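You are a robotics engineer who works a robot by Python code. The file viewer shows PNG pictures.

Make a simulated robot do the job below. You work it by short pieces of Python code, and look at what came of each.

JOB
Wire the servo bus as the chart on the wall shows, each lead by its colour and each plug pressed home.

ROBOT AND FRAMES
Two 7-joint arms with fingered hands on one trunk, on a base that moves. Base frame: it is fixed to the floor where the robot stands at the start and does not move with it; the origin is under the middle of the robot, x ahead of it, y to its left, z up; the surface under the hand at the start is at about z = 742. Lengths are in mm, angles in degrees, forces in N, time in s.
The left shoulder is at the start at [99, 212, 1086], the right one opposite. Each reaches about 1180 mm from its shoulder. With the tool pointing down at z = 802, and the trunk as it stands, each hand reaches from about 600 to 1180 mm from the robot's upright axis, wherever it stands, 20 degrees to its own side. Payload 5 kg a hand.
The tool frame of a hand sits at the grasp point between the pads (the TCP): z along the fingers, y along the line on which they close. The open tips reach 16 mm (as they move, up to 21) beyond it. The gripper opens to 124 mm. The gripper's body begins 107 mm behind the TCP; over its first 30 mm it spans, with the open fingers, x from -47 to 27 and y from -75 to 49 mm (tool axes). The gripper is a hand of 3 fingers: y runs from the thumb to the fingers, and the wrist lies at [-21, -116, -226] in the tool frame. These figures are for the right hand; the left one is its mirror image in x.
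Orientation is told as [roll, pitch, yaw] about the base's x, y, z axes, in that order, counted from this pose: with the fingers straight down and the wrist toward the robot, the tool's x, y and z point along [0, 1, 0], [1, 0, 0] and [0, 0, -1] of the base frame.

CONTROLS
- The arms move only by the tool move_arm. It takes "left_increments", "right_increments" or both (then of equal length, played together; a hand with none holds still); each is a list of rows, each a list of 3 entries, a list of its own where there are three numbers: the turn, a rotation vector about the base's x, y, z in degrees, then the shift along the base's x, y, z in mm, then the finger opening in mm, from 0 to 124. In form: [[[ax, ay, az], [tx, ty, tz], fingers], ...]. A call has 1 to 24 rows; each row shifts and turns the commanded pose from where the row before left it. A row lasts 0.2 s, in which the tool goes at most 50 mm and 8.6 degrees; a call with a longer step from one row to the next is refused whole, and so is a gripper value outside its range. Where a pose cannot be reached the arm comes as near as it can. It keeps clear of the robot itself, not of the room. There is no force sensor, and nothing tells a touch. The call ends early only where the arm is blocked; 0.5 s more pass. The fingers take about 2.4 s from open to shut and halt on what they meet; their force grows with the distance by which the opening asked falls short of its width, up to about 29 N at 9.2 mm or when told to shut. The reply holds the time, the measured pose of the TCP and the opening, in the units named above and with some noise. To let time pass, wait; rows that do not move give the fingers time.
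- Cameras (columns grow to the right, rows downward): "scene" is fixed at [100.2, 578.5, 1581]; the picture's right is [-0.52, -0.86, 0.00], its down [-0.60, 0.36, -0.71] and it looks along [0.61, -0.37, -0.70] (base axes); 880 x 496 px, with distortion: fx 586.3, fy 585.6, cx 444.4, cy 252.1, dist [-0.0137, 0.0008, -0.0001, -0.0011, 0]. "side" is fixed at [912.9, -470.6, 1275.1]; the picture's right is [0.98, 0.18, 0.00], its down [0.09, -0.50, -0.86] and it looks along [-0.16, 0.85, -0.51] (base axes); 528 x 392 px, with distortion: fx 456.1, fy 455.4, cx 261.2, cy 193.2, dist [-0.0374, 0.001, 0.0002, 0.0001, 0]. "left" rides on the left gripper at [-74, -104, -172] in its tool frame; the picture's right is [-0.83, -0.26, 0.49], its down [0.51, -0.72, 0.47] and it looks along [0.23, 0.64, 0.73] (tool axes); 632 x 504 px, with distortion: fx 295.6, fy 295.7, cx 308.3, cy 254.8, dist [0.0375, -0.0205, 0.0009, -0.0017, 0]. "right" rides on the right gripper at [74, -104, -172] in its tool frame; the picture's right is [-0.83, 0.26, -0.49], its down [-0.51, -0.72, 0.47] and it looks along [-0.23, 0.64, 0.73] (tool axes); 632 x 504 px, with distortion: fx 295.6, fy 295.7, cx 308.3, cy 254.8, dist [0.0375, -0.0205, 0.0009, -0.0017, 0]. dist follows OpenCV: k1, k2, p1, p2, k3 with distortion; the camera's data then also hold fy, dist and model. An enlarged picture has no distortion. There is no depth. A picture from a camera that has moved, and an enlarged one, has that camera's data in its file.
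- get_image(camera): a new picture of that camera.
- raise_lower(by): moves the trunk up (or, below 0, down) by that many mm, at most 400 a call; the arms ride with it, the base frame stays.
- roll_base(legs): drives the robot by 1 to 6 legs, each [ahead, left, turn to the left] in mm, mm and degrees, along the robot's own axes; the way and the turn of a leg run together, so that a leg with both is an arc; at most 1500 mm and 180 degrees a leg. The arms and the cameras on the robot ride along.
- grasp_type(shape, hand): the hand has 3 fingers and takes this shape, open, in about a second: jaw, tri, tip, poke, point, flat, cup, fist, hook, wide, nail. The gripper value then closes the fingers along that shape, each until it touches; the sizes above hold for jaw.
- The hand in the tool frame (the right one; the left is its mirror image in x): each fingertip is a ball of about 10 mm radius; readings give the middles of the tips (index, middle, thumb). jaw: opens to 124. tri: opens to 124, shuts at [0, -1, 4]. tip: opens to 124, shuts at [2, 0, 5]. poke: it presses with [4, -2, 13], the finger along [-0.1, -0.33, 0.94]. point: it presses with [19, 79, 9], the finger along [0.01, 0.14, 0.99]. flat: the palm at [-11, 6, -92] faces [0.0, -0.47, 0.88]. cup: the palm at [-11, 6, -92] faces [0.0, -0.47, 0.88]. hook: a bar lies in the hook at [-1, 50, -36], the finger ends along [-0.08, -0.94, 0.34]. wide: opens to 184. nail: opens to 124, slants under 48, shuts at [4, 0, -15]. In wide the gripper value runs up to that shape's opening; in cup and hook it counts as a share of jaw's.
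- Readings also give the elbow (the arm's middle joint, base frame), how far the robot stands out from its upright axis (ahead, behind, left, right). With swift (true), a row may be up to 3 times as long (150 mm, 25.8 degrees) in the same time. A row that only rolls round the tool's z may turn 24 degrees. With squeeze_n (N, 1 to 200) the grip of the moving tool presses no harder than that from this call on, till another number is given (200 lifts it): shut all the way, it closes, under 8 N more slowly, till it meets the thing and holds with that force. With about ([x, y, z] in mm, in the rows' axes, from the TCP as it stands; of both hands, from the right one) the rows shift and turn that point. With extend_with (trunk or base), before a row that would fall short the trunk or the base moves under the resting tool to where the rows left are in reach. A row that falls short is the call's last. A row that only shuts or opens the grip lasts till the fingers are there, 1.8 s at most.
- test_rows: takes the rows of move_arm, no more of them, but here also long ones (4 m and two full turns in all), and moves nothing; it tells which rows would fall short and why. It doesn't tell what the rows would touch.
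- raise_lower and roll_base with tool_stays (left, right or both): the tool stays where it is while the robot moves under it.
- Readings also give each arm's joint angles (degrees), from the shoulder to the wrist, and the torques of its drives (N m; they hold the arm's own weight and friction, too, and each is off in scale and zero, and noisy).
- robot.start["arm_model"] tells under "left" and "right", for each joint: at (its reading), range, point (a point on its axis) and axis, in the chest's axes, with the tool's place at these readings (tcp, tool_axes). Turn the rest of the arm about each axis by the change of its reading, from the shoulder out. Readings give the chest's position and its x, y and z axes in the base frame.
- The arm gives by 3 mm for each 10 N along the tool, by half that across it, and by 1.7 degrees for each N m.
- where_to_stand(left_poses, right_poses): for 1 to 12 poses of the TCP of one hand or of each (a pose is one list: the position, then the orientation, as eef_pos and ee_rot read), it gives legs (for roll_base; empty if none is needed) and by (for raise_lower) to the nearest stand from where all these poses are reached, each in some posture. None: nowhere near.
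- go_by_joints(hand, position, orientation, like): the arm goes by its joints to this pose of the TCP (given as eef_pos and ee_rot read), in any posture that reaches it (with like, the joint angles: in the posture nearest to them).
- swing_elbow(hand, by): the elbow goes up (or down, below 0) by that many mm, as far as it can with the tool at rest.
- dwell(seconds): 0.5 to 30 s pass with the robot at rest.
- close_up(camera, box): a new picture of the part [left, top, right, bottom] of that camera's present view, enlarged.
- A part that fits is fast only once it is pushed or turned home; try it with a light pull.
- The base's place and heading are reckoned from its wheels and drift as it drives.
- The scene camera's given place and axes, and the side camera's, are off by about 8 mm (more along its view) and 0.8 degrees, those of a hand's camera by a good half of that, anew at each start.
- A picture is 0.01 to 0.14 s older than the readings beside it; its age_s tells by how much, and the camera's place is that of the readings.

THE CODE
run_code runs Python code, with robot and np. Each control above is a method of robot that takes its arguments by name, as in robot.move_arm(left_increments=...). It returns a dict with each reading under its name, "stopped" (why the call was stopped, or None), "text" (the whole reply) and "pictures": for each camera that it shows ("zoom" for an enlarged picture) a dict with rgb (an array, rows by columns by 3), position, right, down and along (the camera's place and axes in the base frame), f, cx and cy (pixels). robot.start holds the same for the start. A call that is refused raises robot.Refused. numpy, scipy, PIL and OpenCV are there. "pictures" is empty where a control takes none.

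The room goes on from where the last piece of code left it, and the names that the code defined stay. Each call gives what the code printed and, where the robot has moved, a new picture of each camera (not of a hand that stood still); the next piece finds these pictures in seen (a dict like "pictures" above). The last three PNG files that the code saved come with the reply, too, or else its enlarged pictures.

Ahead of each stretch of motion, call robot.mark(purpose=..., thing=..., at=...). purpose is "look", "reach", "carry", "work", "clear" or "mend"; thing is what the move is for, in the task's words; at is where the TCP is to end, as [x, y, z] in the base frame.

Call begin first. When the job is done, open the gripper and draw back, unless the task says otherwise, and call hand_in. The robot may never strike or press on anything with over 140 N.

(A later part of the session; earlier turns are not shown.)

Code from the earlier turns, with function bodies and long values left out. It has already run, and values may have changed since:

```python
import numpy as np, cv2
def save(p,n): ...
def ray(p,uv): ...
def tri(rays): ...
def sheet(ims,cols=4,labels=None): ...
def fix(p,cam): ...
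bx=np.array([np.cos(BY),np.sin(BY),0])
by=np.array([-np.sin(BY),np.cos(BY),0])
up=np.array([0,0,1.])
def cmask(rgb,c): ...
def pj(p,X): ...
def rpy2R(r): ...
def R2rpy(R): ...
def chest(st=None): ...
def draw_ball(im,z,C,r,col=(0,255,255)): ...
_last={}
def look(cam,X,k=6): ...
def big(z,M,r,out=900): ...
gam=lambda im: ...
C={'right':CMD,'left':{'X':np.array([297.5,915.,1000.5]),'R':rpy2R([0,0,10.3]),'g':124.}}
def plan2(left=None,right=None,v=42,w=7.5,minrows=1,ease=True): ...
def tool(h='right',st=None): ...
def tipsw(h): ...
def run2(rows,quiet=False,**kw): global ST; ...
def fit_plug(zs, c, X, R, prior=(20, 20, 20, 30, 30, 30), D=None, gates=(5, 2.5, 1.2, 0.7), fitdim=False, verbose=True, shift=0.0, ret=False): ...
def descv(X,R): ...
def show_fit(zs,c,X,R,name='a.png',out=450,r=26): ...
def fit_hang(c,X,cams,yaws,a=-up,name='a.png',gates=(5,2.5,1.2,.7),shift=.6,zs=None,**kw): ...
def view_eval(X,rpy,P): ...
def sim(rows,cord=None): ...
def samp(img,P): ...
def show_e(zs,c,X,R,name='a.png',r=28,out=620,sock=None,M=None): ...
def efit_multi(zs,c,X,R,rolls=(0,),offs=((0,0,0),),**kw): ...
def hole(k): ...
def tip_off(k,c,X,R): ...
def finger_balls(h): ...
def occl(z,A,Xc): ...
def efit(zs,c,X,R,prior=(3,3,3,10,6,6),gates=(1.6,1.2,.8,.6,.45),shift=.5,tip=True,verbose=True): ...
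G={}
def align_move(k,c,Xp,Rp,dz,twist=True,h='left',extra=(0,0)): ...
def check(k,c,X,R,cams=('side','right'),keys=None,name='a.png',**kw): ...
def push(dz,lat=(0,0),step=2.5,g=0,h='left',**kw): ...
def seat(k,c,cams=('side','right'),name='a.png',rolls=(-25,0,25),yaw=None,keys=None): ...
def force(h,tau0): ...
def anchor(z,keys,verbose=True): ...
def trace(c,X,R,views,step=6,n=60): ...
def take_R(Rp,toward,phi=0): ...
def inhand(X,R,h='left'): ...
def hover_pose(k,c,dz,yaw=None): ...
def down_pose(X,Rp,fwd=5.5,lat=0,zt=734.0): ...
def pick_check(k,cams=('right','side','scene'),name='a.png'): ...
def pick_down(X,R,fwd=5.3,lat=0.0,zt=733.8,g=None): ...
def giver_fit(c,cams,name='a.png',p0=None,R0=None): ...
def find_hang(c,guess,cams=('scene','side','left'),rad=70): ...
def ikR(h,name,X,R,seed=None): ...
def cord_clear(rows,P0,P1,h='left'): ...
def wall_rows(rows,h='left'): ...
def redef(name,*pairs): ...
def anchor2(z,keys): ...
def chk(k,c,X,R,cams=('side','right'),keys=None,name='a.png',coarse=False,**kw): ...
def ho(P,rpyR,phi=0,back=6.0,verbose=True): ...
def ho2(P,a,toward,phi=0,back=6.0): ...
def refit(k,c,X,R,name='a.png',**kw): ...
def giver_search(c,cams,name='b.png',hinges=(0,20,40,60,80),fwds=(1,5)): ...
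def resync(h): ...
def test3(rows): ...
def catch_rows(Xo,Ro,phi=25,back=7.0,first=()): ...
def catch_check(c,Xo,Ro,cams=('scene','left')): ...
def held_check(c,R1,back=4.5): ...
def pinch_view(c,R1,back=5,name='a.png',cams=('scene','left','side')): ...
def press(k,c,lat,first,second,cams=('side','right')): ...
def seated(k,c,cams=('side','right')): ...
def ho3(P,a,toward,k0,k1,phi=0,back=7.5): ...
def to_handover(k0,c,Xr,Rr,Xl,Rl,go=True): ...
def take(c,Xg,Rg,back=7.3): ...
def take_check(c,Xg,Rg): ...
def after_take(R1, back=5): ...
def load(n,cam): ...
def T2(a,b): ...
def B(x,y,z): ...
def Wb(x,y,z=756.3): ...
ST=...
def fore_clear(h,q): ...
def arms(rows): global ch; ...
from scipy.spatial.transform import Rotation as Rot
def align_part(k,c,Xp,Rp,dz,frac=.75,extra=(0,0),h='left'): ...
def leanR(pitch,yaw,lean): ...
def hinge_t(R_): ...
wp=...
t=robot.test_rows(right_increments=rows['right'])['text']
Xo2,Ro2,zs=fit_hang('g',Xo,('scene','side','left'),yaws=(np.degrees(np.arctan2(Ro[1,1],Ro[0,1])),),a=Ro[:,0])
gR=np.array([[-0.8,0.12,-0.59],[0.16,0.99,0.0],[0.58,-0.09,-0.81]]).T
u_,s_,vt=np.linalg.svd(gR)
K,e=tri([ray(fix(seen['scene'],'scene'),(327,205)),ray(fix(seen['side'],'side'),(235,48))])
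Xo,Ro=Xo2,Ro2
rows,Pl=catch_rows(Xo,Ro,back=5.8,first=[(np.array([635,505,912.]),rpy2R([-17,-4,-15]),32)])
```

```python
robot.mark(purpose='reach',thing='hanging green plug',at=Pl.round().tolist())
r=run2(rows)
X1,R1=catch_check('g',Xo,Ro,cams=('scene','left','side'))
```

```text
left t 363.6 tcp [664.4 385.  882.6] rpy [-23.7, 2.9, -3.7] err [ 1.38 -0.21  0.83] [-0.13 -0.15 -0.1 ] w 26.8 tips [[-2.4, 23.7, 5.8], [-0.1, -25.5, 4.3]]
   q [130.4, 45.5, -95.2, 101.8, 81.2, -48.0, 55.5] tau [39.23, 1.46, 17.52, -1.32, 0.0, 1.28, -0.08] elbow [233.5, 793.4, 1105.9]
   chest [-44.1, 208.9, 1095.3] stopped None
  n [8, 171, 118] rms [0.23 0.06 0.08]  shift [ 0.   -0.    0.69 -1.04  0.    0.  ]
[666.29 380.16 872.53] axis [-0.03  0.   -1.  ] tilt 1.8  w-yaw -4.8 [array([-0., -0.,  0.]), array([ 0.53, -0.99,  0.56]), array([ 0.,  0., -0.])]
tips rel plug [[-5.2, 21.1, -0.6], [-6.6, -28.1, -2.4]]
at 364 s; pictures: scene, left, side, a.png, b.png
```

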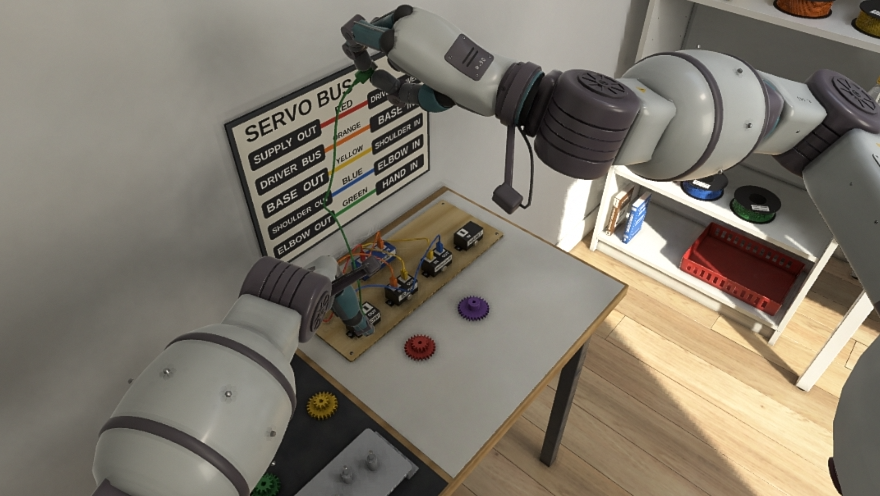

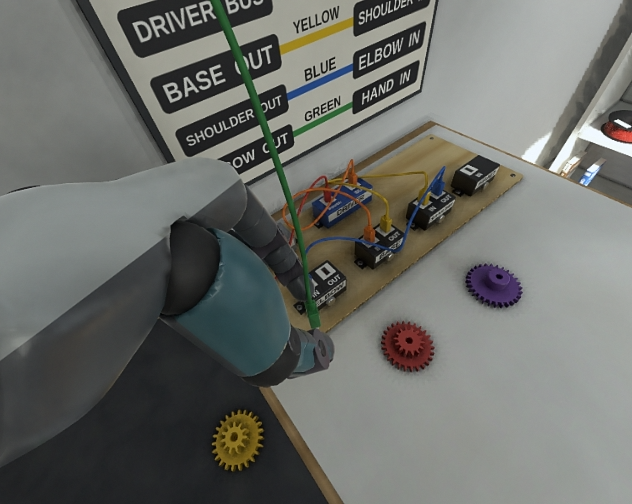

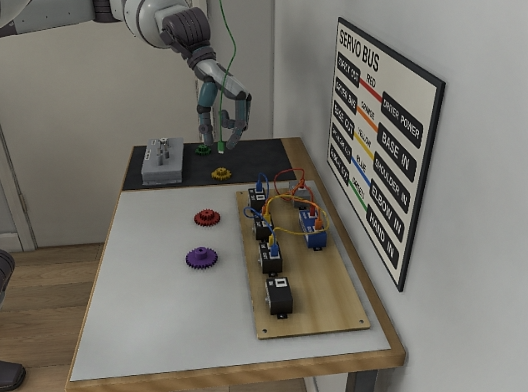

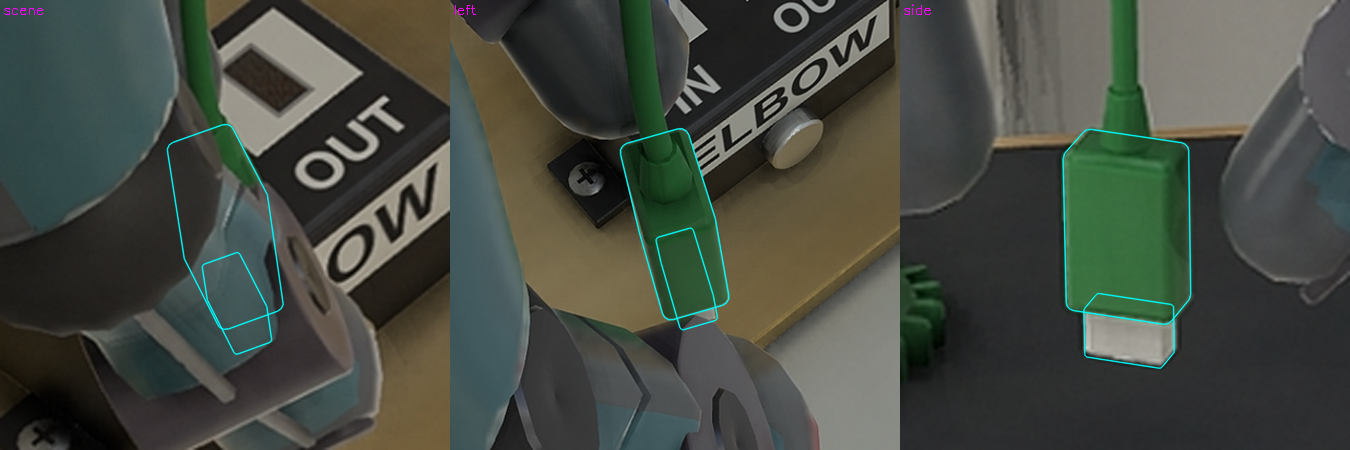

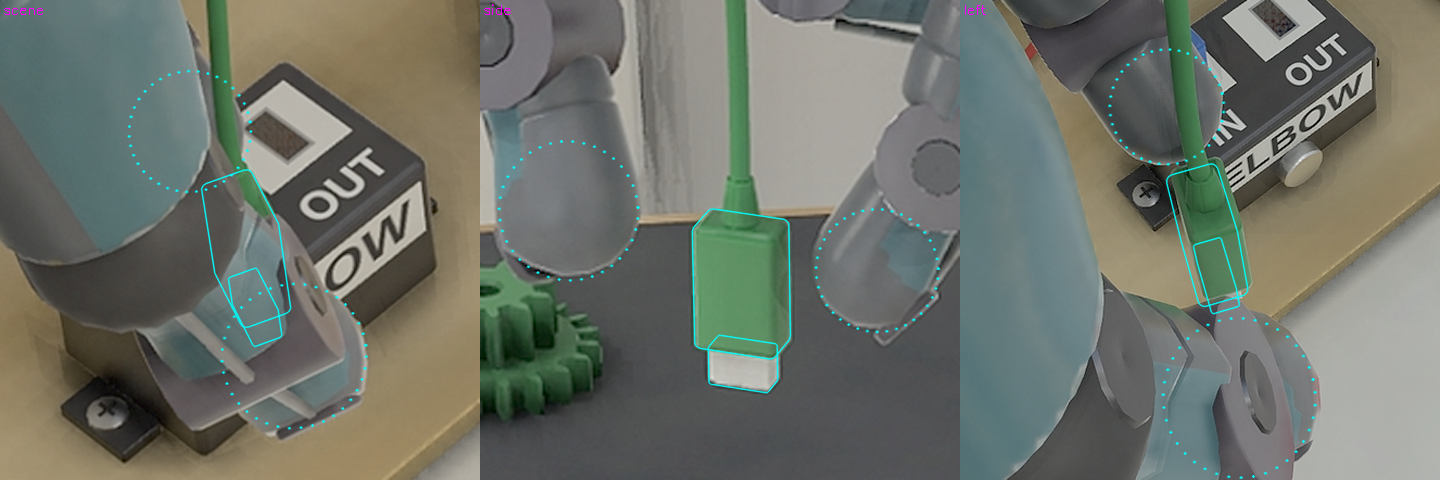

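```python
for i in range(3):
    zs=[look(k,X1) for k in ('left','side')]
    X2,R2=fit_plug(zs,'g',X1,R1,prior=(3,3,3,6,2,2),gates=(5,2.5,1.2,.7,.5),shift=0.4,verbose=False)
    print(descv(X2,R2),((tipsw('left')[[0,2]]-X2)@R2).round(1).tolist())
    X1,R1=X2,R2
```

```text
[666.73 379.11 873.11] axis [-0.03 -0.   -1.  ] tilt 1.6  w-yaw -5.2 [[-4.5, 20.6, -1.7], [-6.1, -28.6, -3.1]]
[666.75 379.09 873.11] axis [-0.03 -0.01 -1.  ] tilt 1.7  w-yaw -5.1 [[-4.5, 20.6, -1.7], [-6.1, -28.7, -3.2]]
[666.73 379.07 873.12] axis [-0.03 -0.01 -1.  ] tilt 1.9  w-yaw -5.1 [[-4.6, 20.6, -1.7], [-6.0, -28.7, -3.2]]
at 364 s; pictures: 1332_zoom.png, 1333_zoom.png, 1334_zoom.png
```

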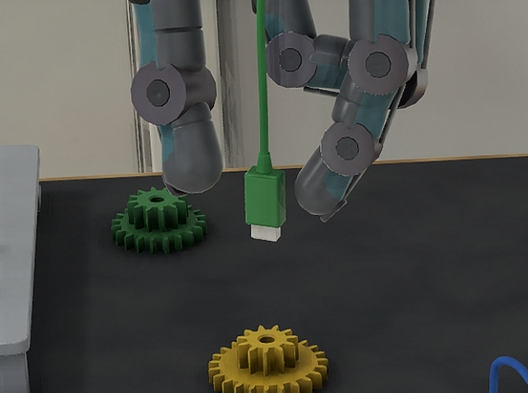

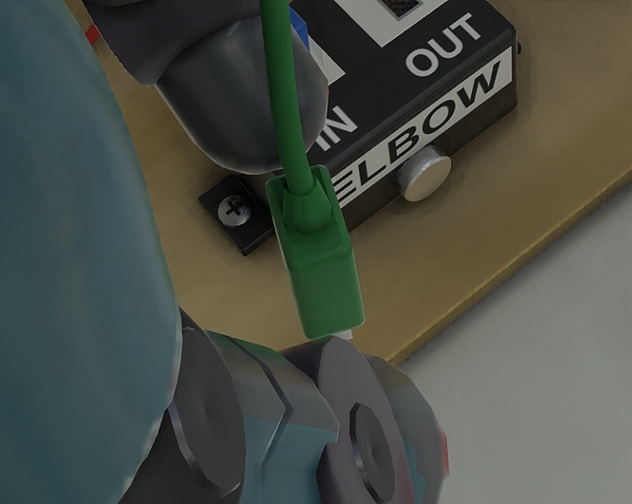

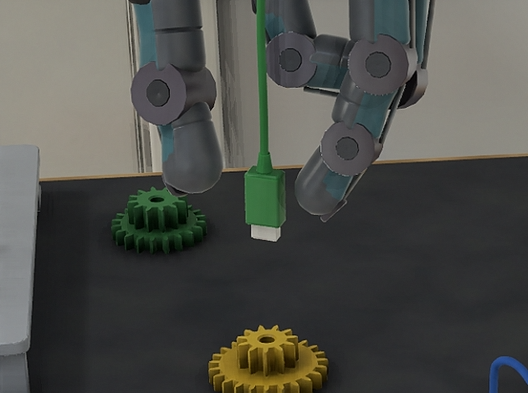

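```python
for i in range(2):
    r=robot.dwell(seconds=0.6 if i==0 else 0.9); _last.clear()
    zs=[look(k,X1) for k in ('left','side')]
    X2,R2=fit_plug(zs,'g',X1,R1,prior=(4,4,3,6,2,2),gates=(7,4,2.5,1.2,.7,.5),shift=0.4,verbose=False)
    print(descv(X2,R2),((tipsw('left')[[0,2]]-X2)@R2).round(1).tolist(), r['left_eef_pos'] if 'left_eef_pos' in r else '')
    X1,R1=X2,R2
show_fit(zs,'g',X1,R1)
```

```text
[666.75 379.08 873.11] axis [-0.03 -0.   -1.  ] tilt 1.8  w-yaw -5.2 [[-4.6, 20.6, -1.7], [-6.0, -28.7, -3.1]] [664.4, 385.1, 882.6]
[666.75 379.09 873.11] axis [-0.03 -0.01 -1.  ] tilt 1.6  w-yaw -5.2 [[-4.5, 20.6, -1.7], [-6.1, -28.7, -3.1]] [664.4, 385.1, 882.5]
at 365 s; pictures: scene, side, a.png
```

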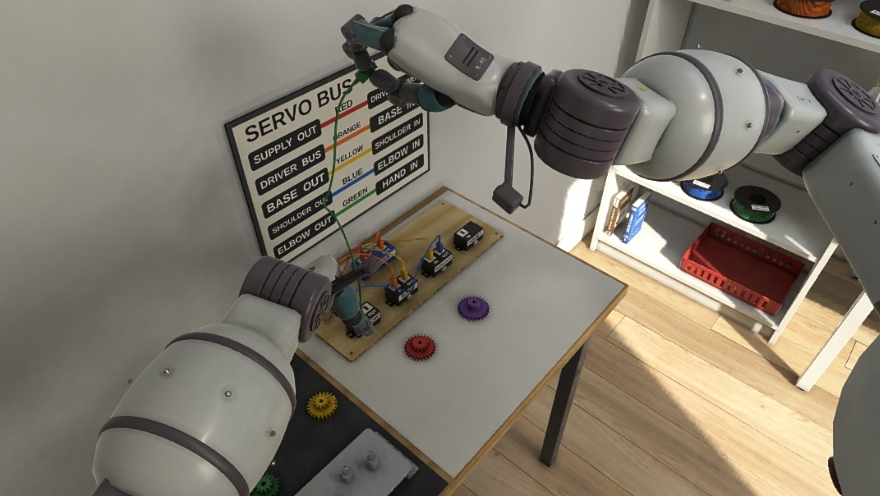

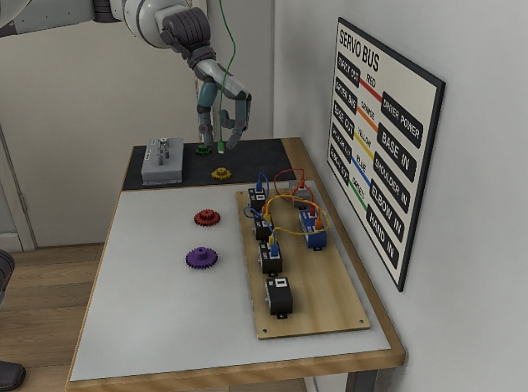

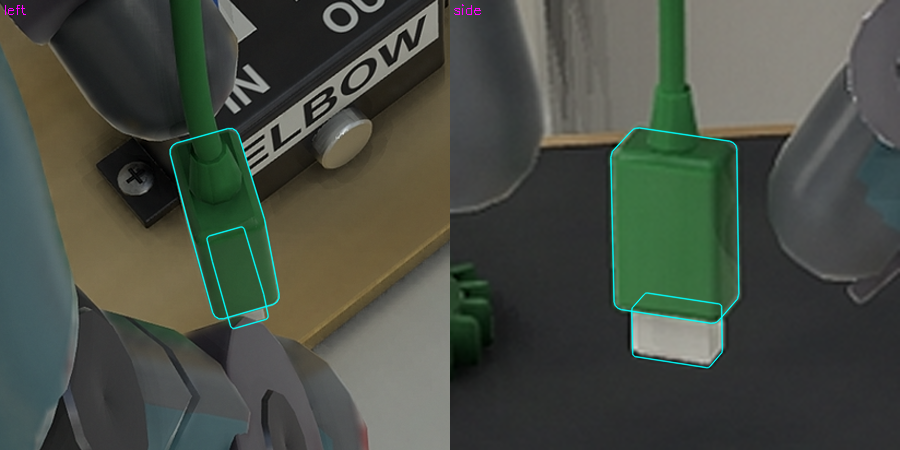

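```python
d=-0.6*R1[:,0]+3.8*R1[:,1]+2.4*R1[:,2]
robot.mark(purpose='reach',thing='hanging green plug',at=(C['left']['X']+d).round().tolist())
r=run2({'left':[[[0,0,0],d.tolist(),22],[[0,0,0],[0,0,0],18],[[0,0,0],[0,0,0],0]]},squeeze_n=13)
Xe=pinch_view('g',R1,back=5.5)
zs=[look(k,Xe) for k in ('side','left')]
for z in zs: z['fb']=finger_balls('left')
X2,R2=efit_multi(zs,'g',X1,R1,rolls=(-10,0,10),offs=((0,0,0),(1.5,0,0),(-1.5,0,0),(0,1.5,0),(0,-1.5,0)),shift=.6,prior=(3,3,3,10,8,8),gates=(2.5,1.8,1.2,.8,.6))
print('tips rel plug',((tipsw('left')[[0,2]]-X2)@R2).round(1).tolist()); show_e(zs,'g',X2,R2,name='b.png')
```

```text
left t 367.4 tcp [667.7 384.3 882.2] rpy [-23.6, 2.9, -3.7] err [ 1.1   1.83 -0.09] [-0.03 -0.16 -0.11] w 11.1 tips [[-3.0, 12.0, 4.5], [-0.5, -15.4, 2.8]]
   q [130.3, 45.0, -95.0, 101.3, 81.3, -48.1, 55.4] tau [39.77, 0.64, 17.59, -1.18, 0.12, 1.21, 0.0] elbow [236.4, 791.7, 1105.0]
   chest [-44.1, 208.9, 1095.4] stopped None
  efit [('side', 31, -0.01, 0.03), ('side', 38, -0.05, 0.1), ('side', 15, 0.01, 0.04), ('left', 10, -0.02, 0.04)] sd [0.19 0.61 0.33 1.37 0.85 0.41] score 72
[665.12 380.53 872.54] axis [-0.08  0.08 -0.99] tilt 6.6  w-yaw -8.7
tips rel plug [[-7.3, 13.5, -1.1], [-6.7, -14.0, -1.7]]
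at 367 s; pictures: scene, left, side, a.png, b.png
```

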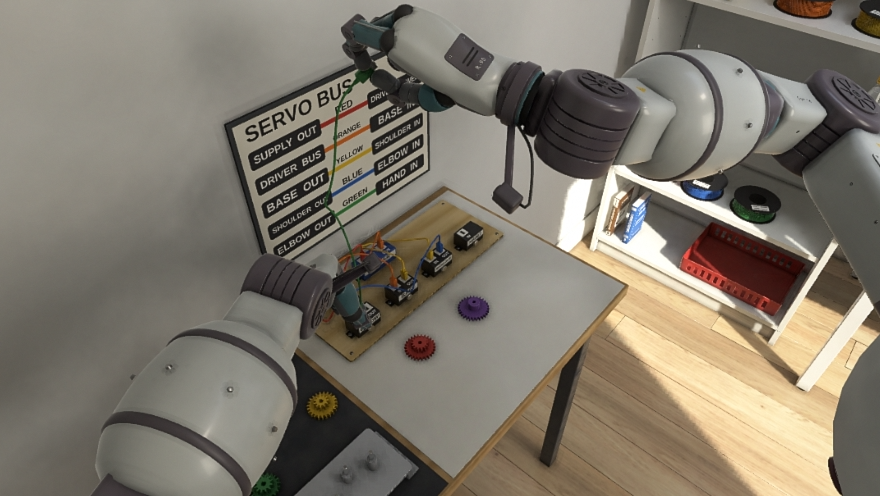

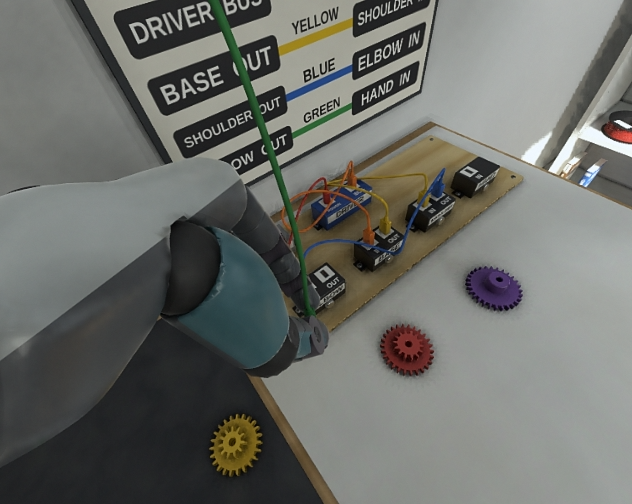

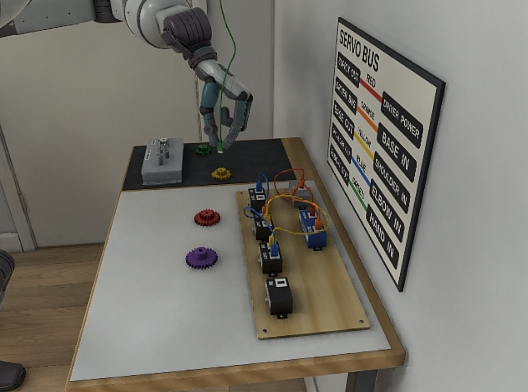

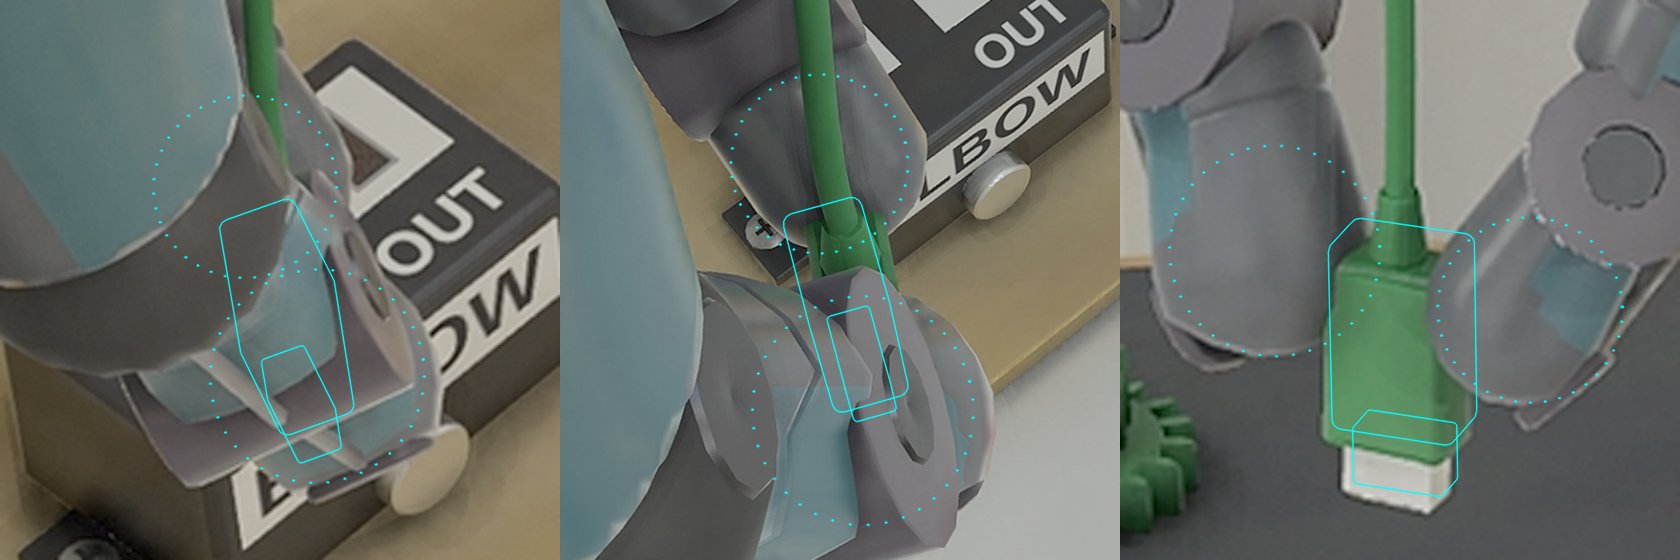

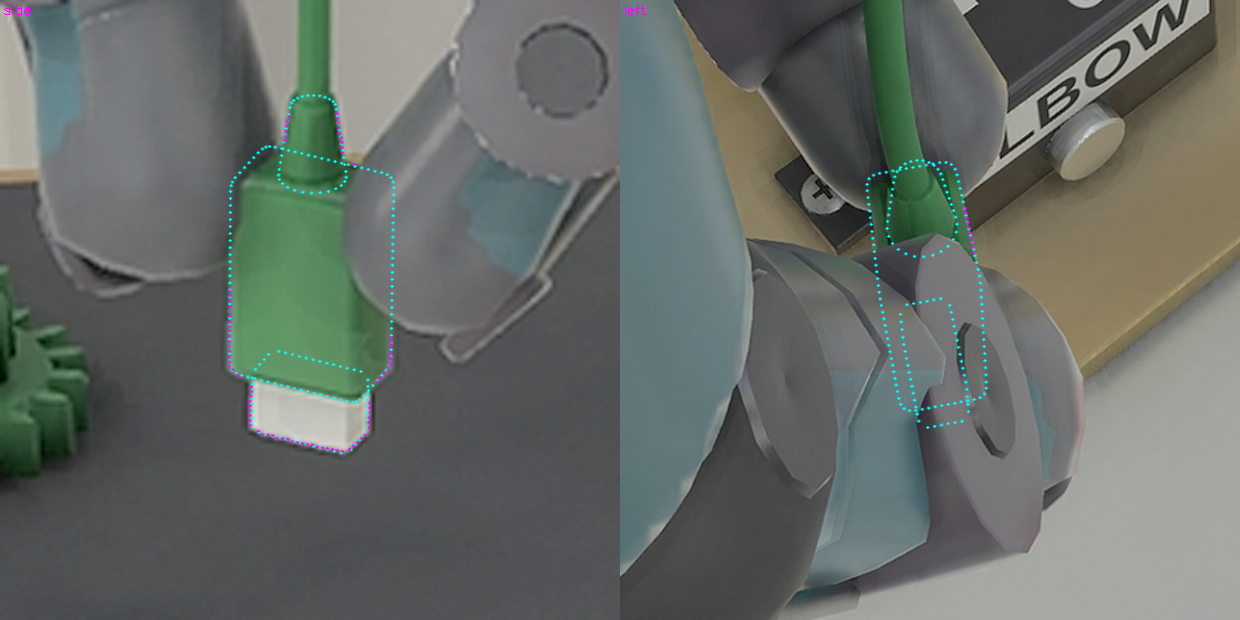

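```python
Rm=Rot.from_rotvec(0.6*Rot.from_matrix(R2@R1.T).as_rotvec()).as_matrix()@R1
Xt,Rt=tool('left'); G['pt']=Rt.T@(X2-(C['left']['X']+[0.8,0.6,0])); G['Rt']=Rt.T@Rm
Ph,Rh=hover_pose('eout','g',7); print(Ph,R2rpy(Rh)); ch=chest(); ikR('left','hover',Ph,Rh)
Xv=hole('eout')+[-97,-215,152]; Rv=leanR(-63,48,-16); print(Xv,hinge_t(Rv)); ikR('right','view',Xv,Rv); view_eval(Xv,R2rpy(Rv),hole('eout')); view_eval(hole('eout')+[-88,-197,132],(0,-64,48),hole('eout'))
XL,RL=C['left']['X'].copy(),C['left']['R'].copy()
rows=plan2(left=[(XL,RL,0,4),(np.array([715,362,872.]),Rot.from_rotvec(.55*Rot.from_matrix(Rh@RL.T).as_rotvec()).as_matrix()@RL,0,4.5),(Ph+[-3,0,26],Rh,0,4),(Ph,Rh,0,4)],
           right=[(np.array([668,300,1225.]),leanR(-64,29,-21),0,3),(np.array([664,195,1065.]),leanR(-64,40,-19),0,5.5),(Xv,Rv,0,5.5),(Xv,Rv,0,2.5)],v=36)
sim(rows,cord=[('left',G['pt']),('right',G['gp'])]); arms(rows); test3(rows)
```

```text
[760.91 343.   812.65] [-26.09  -0.7   21.67]
left hover err 0.0 margin 49 [109.  33. -75.  95.  45. -63.  85.] elbow [292. 718. 965.] wrist [ 607.  409. 1004.]
[663.68 124.55 931.61] 0.11410501422293319
right view err 0.0 margin 24 [ 58.  62. -26. 119. -43.   2.  93.] elbow [ 196. -384.  872.] wrist [509. -78. 937.]
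[663.68 124.55 931.61] [-32.28 -58.92  76.41] px [132.66 348.6 ] dist 441 elev 15 az(from front) 31 cord span 263
[672.68 142.55 911.61] (0, -64, 48) px [159.72 375.88] dist 421 elev 16 az(from front) 29 cord span 239
19 rows; hands apart [165, 158, 150, 143, 140, 137, 134, 128, 121, 118, 119, 124, 132, 141, 149, 149, 148, 147, 147] 
 wall min 102 lowest 817 cord span [401, 389, 373, 357, 338, 318, 299, 283, 270, 262, 256, 255, 256, 258, 262, 265, 267, 269, 270]
left forearm-table [278, 278, 278, 278, 278, 277, 275, 272, 268, 264, 257, 248, 239, 231, 224, 218, 212, 208, 206] min margin 39 end [125.  34. -97.  95.  51. -52.  97.]
right forearm-table [390, 385, 379, 373, 354, 335, 316, 295, 275, 256, 234, 205, 178, 157, 145, 143, 143, 143, 143] min margin 16 end [ 57.  61. -25. 119. -59.   3. 109.]
every row is in reach
left fingertips at the last pose, as now bent (base frame): [[774.0, 344.0, 810.0], [741.0, 379.0, 866.0], [748.0, 337.0, 811.0]]
right fingertips at the last pose, as now bent (base frame): [[651.0, 126.0, 947.0], [625.0, 74.0, 961.0], [648.0, 109.0, 925.0]]
at 367 s; pictures: scene, side
```

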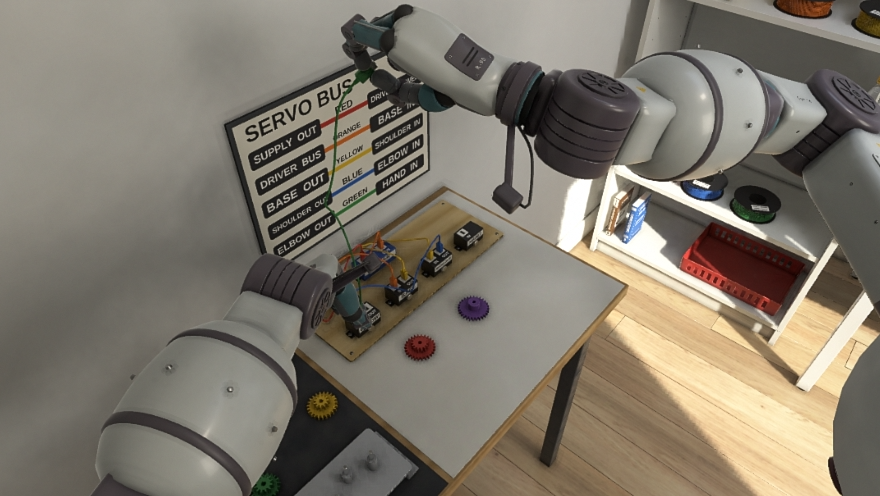

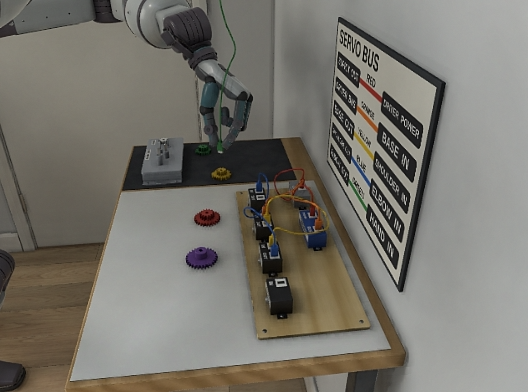

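```python
M=hole('eout')+[10,0,20]; ims=[]; zz={}
for cam in ('side','left','scene'):
    z=look(cam,M,5); s=z['f']/np.linalg.norm(M-z['position']); b=big(z,M,int(70*s),520); zz[cam]=b; im=gam(b['rgb'])
    T=np.array(ST['left_fingertips'])@Rh.T+Ph-[0,0,13]
    draw_ball(im,b,T[0],10);draw_ball(im,b,T[2],10.3); ims.append(im)
save(sheet(ims,3),'a.png')
# blue cord by carving: points blue in both side and left views
g_=np.stack(np.meshgrid(np.arange(-20,70,1.5),np.arange(-70,40,1.5),np.arange(-30,70,1.5),indexing='ij'),-1).reshape(-1,3)
Pw=hole('eout')+g_[:,:1]*bx+g_[:,1:2]*by+g_[:,2:]*up; ok=np.ones(len(Pw),bool)
for cam in ('side','left'):
    b=zz[cam]; m=cmask(b['rgb'],'b'); uv=np.round(pj(b,Pw)).astype(int); ins=(uv>=0).all(1)&(uv[:,0]<m.shape[1])&(uv[:,1]<m.shape[0]); v=np.zeros(len(Pw),bool); v[ins]=m[uv[ins,1],uv[ins,0]]; ok&=v
Q=g_[ok]
for y in range(36,-70,-9):
    s_=Q[(Q[:,1]<=y)&(Q[:,1]>y-3)]
    if len(s_): print(y,s_[:,[0,2]].min(0),s_[:,[0,2]].max(0),len(s_))
```

```text
18 [ 4. 36.] [11.5 49.5] 25
9 [ 2.5 33. ] [16.  55.5] 52
0 [-3.5 37.5] [14.5 60. ] 31
-9 [-5.  34.5] [14.5 58.5] 22
-18 [-8.  31.5] [13. 69.] 53
-27 [-12.5  25.5] [11.5 69. ] 84
-36 [-14.  21.] [10. 69.] 55
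-45 [-8.  16.5] [ 8.5 69. ] 35
-54 [-0.5 12. ] [ 8.5 67.5] 21
-63 [-20.    4.5] [-6.5 10.5] 12
at 367 s; pictures: a.png
```

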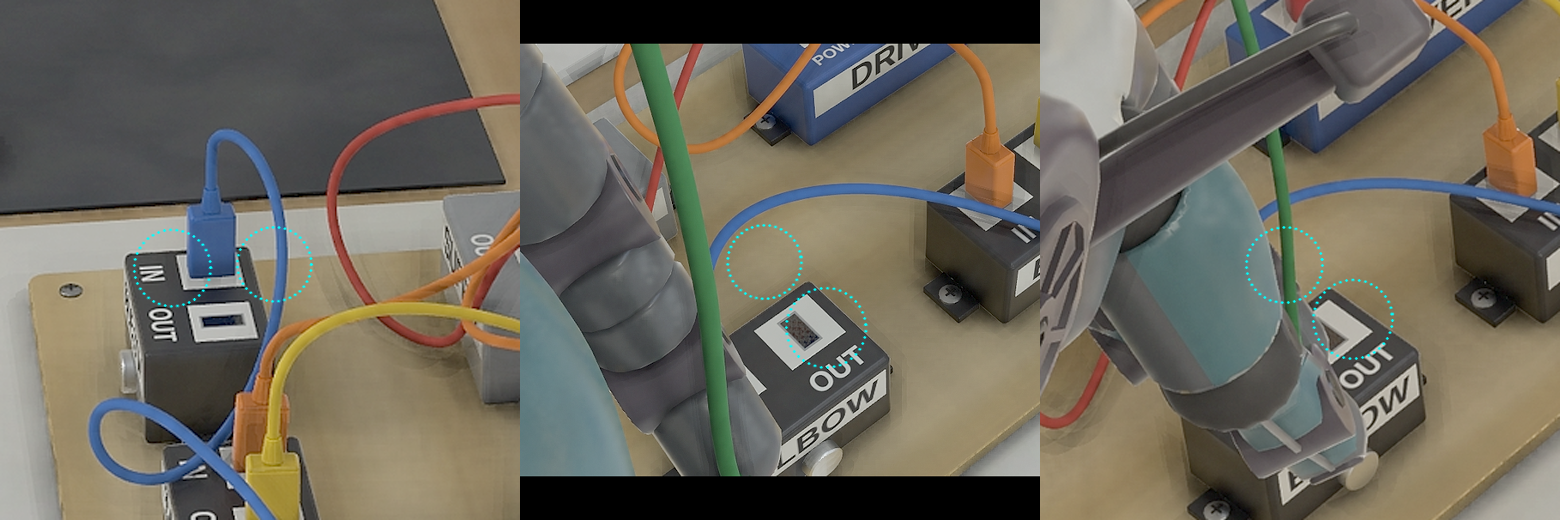

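```python
rows=plan2(left=[(XL,RL,0,3.5),(np.array([692,350,858.]),Rot.from_rotvec(.6*Rot.from_matrix(Rh@RL.T).as_rotvec()).as_matrix()@RL,0,4),(Ph-46*bx-6*by+[0,0,5],Rh,0,3.5),(Ph-20*bx-3*by+[0,0,1],Rh,0,2.5),(Ph,Rh,0,4)],
           right=[(np.array([668,300,1225.]),leanR(-64,29,-21),0,3),(np.array([664,195,1065.]),leanR(-64,40,-19),0,5.5),(Xv,Rv,0,5.5),(Xv,Rv,0,3.5)],v=36)
sim(rows,cord=[('left',G['pt']),('right',G['gp'])])
t=robot.test_rows(**{h+'_increments':p for h,p in rows.items()})['text']; print(t[:40])
if t.startswith('every row'):
    robot.mark(purpose='carry',thing='green plug to ELBOW OUT',at=Ph.round().tolist())
    r=run2(rows)
    Xp,Rp=chk('eout','g',*G['exp'],cams=('side','right'),keys=['eout'],coarse=True,rolls=(-10,0,10),offs=((0,0,0),(0,2,0),(0,-2,0),(2,0,0),(-2,0,0),(0,0,2),(0,0,-2)))
    TAU0=np.array(ST['left_joint torques'])
```

```text
20 rows; hands apart [165, 158, 150, 143, 138, 132, 126, 119, 113, 107, 102, 100, 110, 126, 138, 141, 143, 145, 147, 147] 
 wall min 102 lowest 817 cord span [401, 389, 373, 356, 338, 319, 302, 287, 275, 268, 260, 253, 249, 252, 257, 261, 265, 268, 270, 270]
every row is in reach
left fingertips at
left t 371.8 tcp [759.9 343.8 813.1] rpy [-26.3, -0.6, 21.8] err [-1.01  0.8   0.45] [-0.24  0.01  0.12] w 11.1 tips [[-3.1, 11.8, 4.3], [0.9, -15.6, 3.2]]
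   q [124.1, 33.8, -96.5, 94.4, 50.9, -52.6, 96.4] tau [43.51, 2.68, 17.61, -0.32, -0.73, 0.69, 0.01] elbow [301.7, 727.0, 1061.9]
right t 371.8 tcp [664.4 125.  930.7] rpy [-32.2, -59.0, 76.1] err [ 0.72  0.45 -0.91] [ 0.08  0.02 -0.25] w 7.6 tips [[6.7, 13.1, -14.5], [2.9, -15.4, -16.9]]
   q [56.4, 60.9, -24.7, 119.3, -59.0, 2.8, 108.4] tau [15.82, 22.55, 19.77, 8.38, 0.3, -0.65, 0.31] elbow [192.1, -382.5, 863.1]
   chest [-44.2, 208.9, 1095.8] stopped None
anchor side 0.02 -0.01 mm n 48 mad 0.09 px
coarse right [0.33 0.67]
anchor right -0.27 -0.22 mm n 56 mad 0.15 px
  efit [('side', 41, 0.04, 0.05), ('side', 38, -0.04, 0.18), ('side', 16, 0.08, 0.08), ('right', 79, 0.04, 0.09), ('right', 47, 0.07, 0.15), ('right', 19, -0.01, 0.05)] sd [0.05 0.08 0.06 0.48 0.19 0.16] score 139
[761.17 340.13 803.74] axis [ 0.04 -0.01 -1.  ] tilt 2.2  w-yaw 15.3
tip rel. socket (bx,by,up): 1.13 -0.02 7.84  axis lean (bx,by) deg: 1.7 -1.4  twist -2.6
tips rel plug [[-6.6, 12.2, -0.4], [-6.4, -15.5, -1.4]]
at 372 s; pictures: scene, right, left, side, a.png
```

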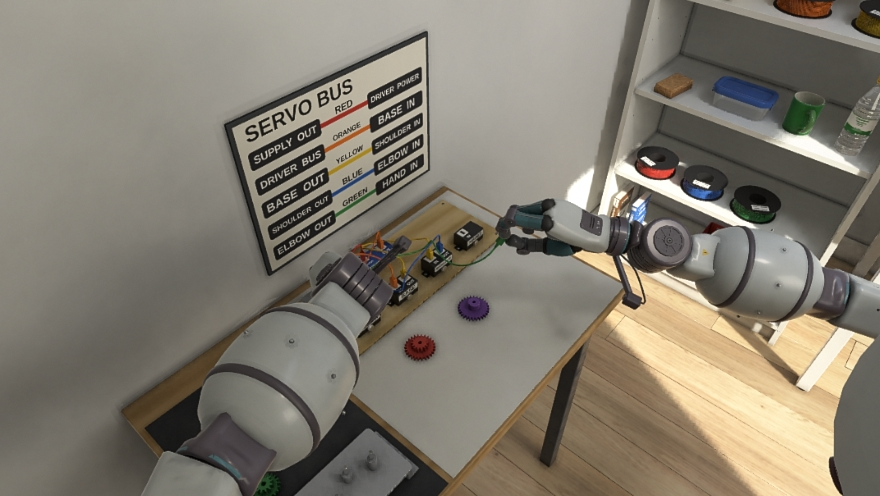

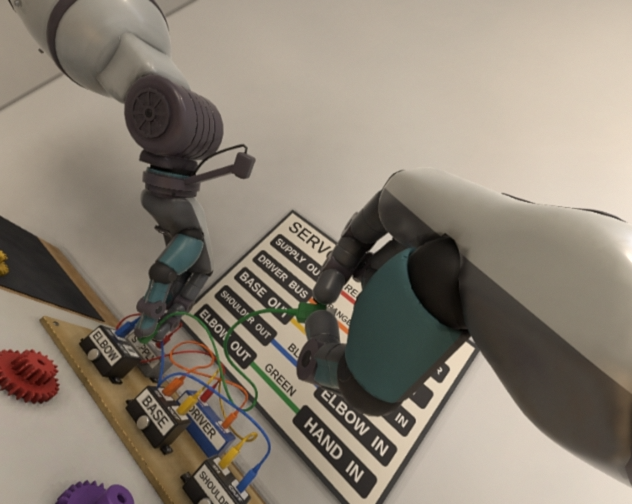

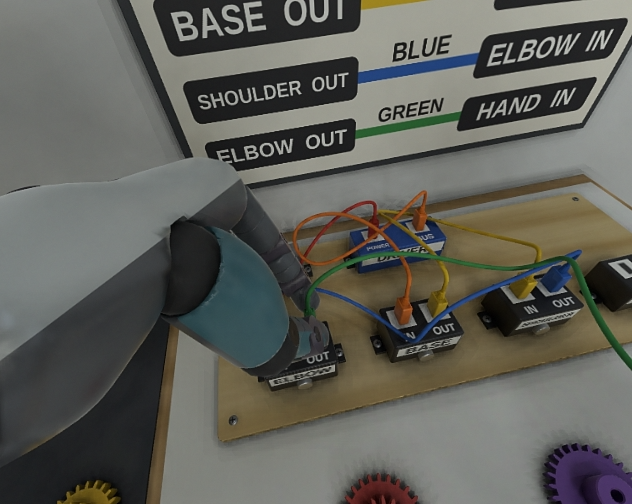

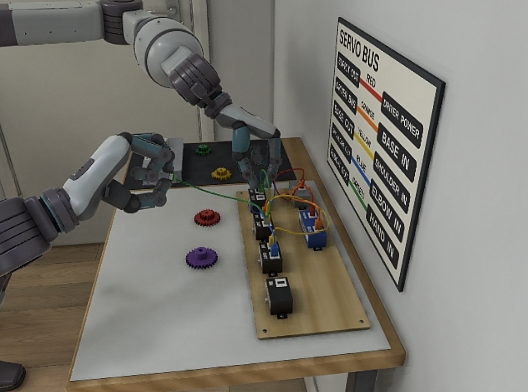

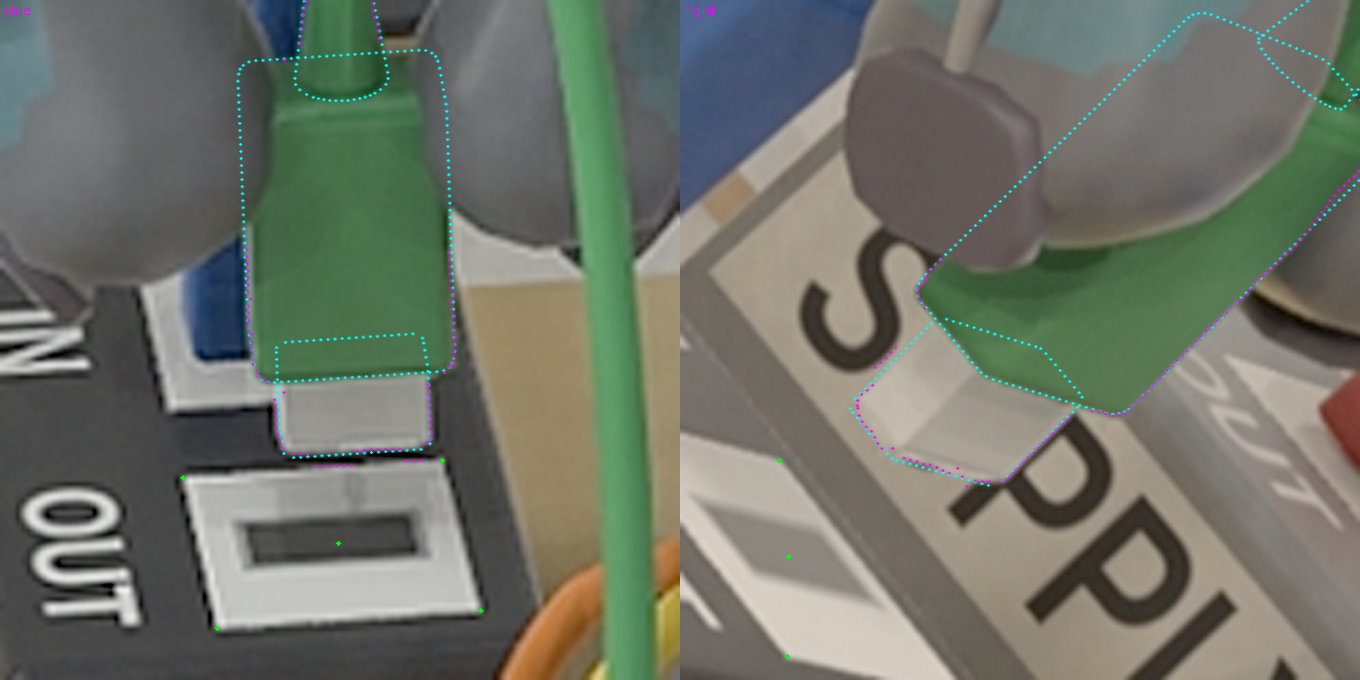

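```python
Pa,Ra=align_move('eout','g',Xp,Rp,1.6,extra=(-.3,0),twist=False)
print(Pa-C['left']['X'])
r=run2(plan2(left=[(Pa,Ra,0,2)]))
Xp,Rp=chk('eout','g',*G['exp'],cams=('side','right'),keys=['eout'],coarse=True)
print(force('left',TAU0))
```

```text
[-0.45 -0.8  -6.13]
left t 372.9 tcp [761.7 343.3 807.9] rpy [-24.9, 0.6, 21.9] err [1.23 1.1  1.39] [-0.21 -0.4   0.21] w 11.1 tips [[-3.1, 11.8, 4.3], [0.9, -15.6, 3.2]]
   q [124.2, 33.0, -96.7, 93.4, 52.6, -53.5, 95.0] tau [43.23, 1.8, 16.84, -0.14, -0.8, 0.9, 0.07] elbow [308.7, 719.6, 1065.2]
   chest [-44.3, 208.9, 1095.8] stopped None
anchor side 0.03 -0.00 mm n 36 mad 0.08 px
coarse right [0.33 0.67]
anchor right -0.26 -0.22 mm n 50 mad 0.15 px
  efit [('side', 38, 0.12, 0.12), ('side', 33, 0.26, 0.26), ('side', 16, 0.08, 0.08), ('right', 80, 0.03, 0.09), ('right', 53, 0.04, 0.1), ('right', 15, -0.08, 0.08)] sd [0.05 0.08 0.06 0.45 0.19 0.17] score 127
[760.99 339.85 798.33] axis [ 0.01 -0.   -1.  ] tilt 0.6  w-yaw 15.3
tip rel. socket (bx,by,up): 0.53 0.09 2.42  axis lean (bx,by) deg: 0.5 -0.3  twist -2.7
tips rel plug [[-6.7, 13.9, 0.1], [-6.6, -13.8, -0.8]]
[-1.51  1.26  1.37]
at 373 s; pictures: scene, left, side, a.png
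```

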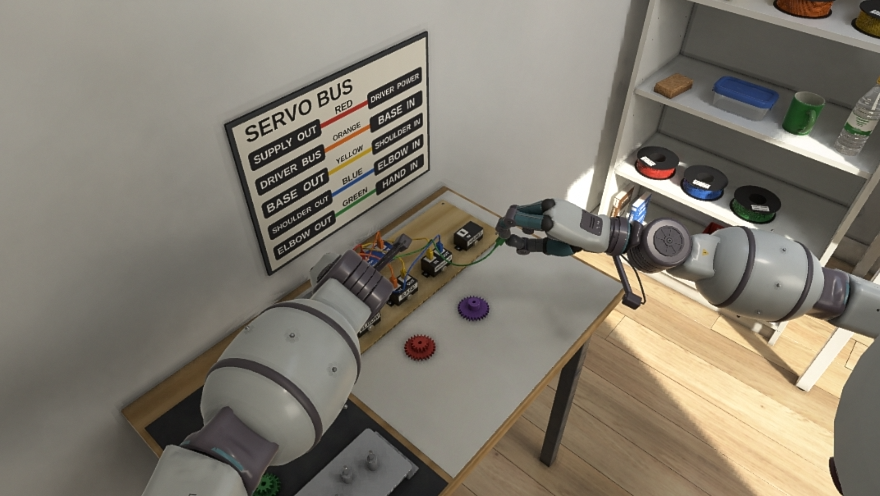

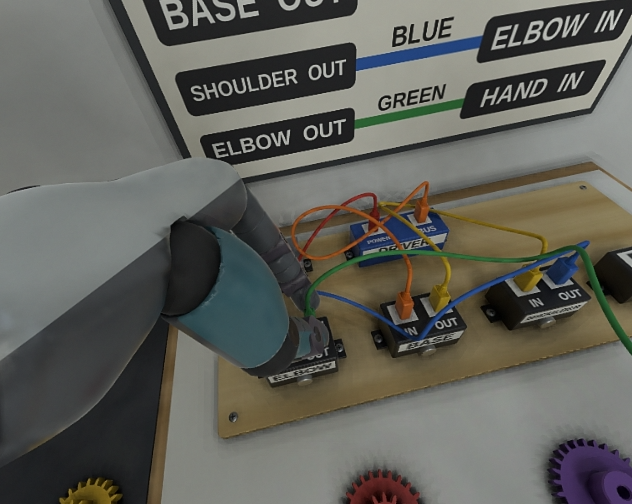

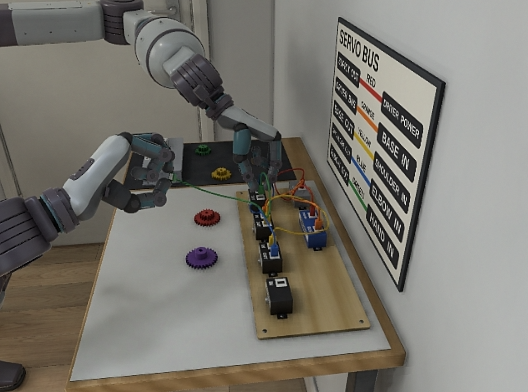

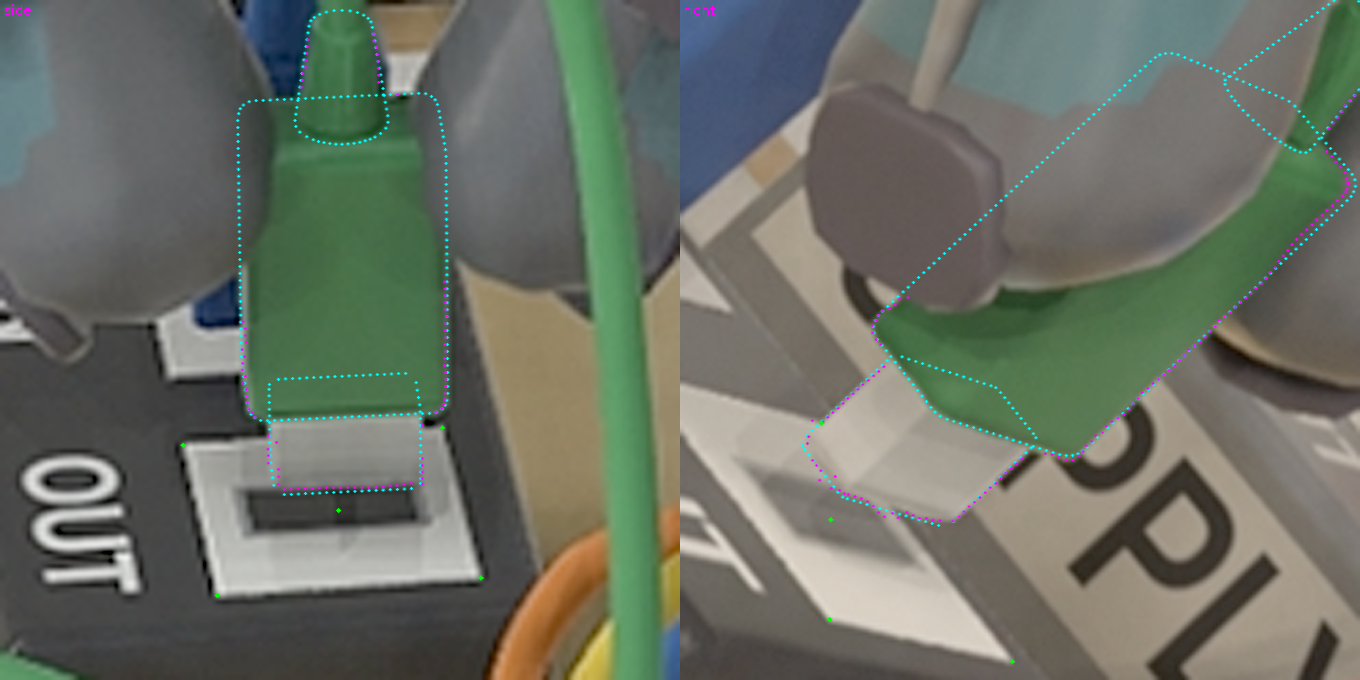

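```python
Xq,Rq=press('eout','g',(-0.8,-0.1),7.3,12,cams=('side','right'))
```

```text
force [0.73 0.1  4.75] [-0.54  1.34  4.99]
left t 375.4 tcp [759.9 343.2 798. ] rpy [-25.0, 0.6, 21.7] err [ 0.16  1.34 10.79] [-0.31 -0.43  0.01] w 9.8 tips [[-3.0, 11.6, 5.2], [0.1, -15.4, 2.9]]
   q [123.2, 32.9, -97.1, 93.0, 51.5, -52.7, 95.6] tau [34.44, 3.07, 8.15, 0.01, 0.49, -0.73, -0.58] elbow [306.7, 720.8, 1060.5]
   chest [-46.9, 211.3, 1099.2] stopped None
force [ 1.79 -0.18 12.84]
anchor side 0.01 0.01 mm n 21 mad 0.10 px
coarse right [-0.    1.67]
anchor right -0.37 -0.79 mm n 28 mad 0.19 px
  efit [('side', 35, 0.07, 0.07), ('side', 16, 0.09, 0.09), ('right', 75, 0.11, 0.14), ('right', 16, -0.06, 0.07)] sd [0.05 0.09 0.07 0.83 0.29 0.2 ] score 85
[760.07 339.5  789.24] axis [-0.  0. -1.] tilt 0.0  w-yaw 15.9
tip rel. socket (bx,by,up): -0.61 0.14 -6.67  axis lean (bx,by) deg: -0.0 0.0  twist -2.1
tips rel plug [[-5.2, 12.8, 0.1], [-6.2, -14.4, -0.9]]
front face -0.3681622246022016
at 375 s; pictures: scene, left, side, a.png
```

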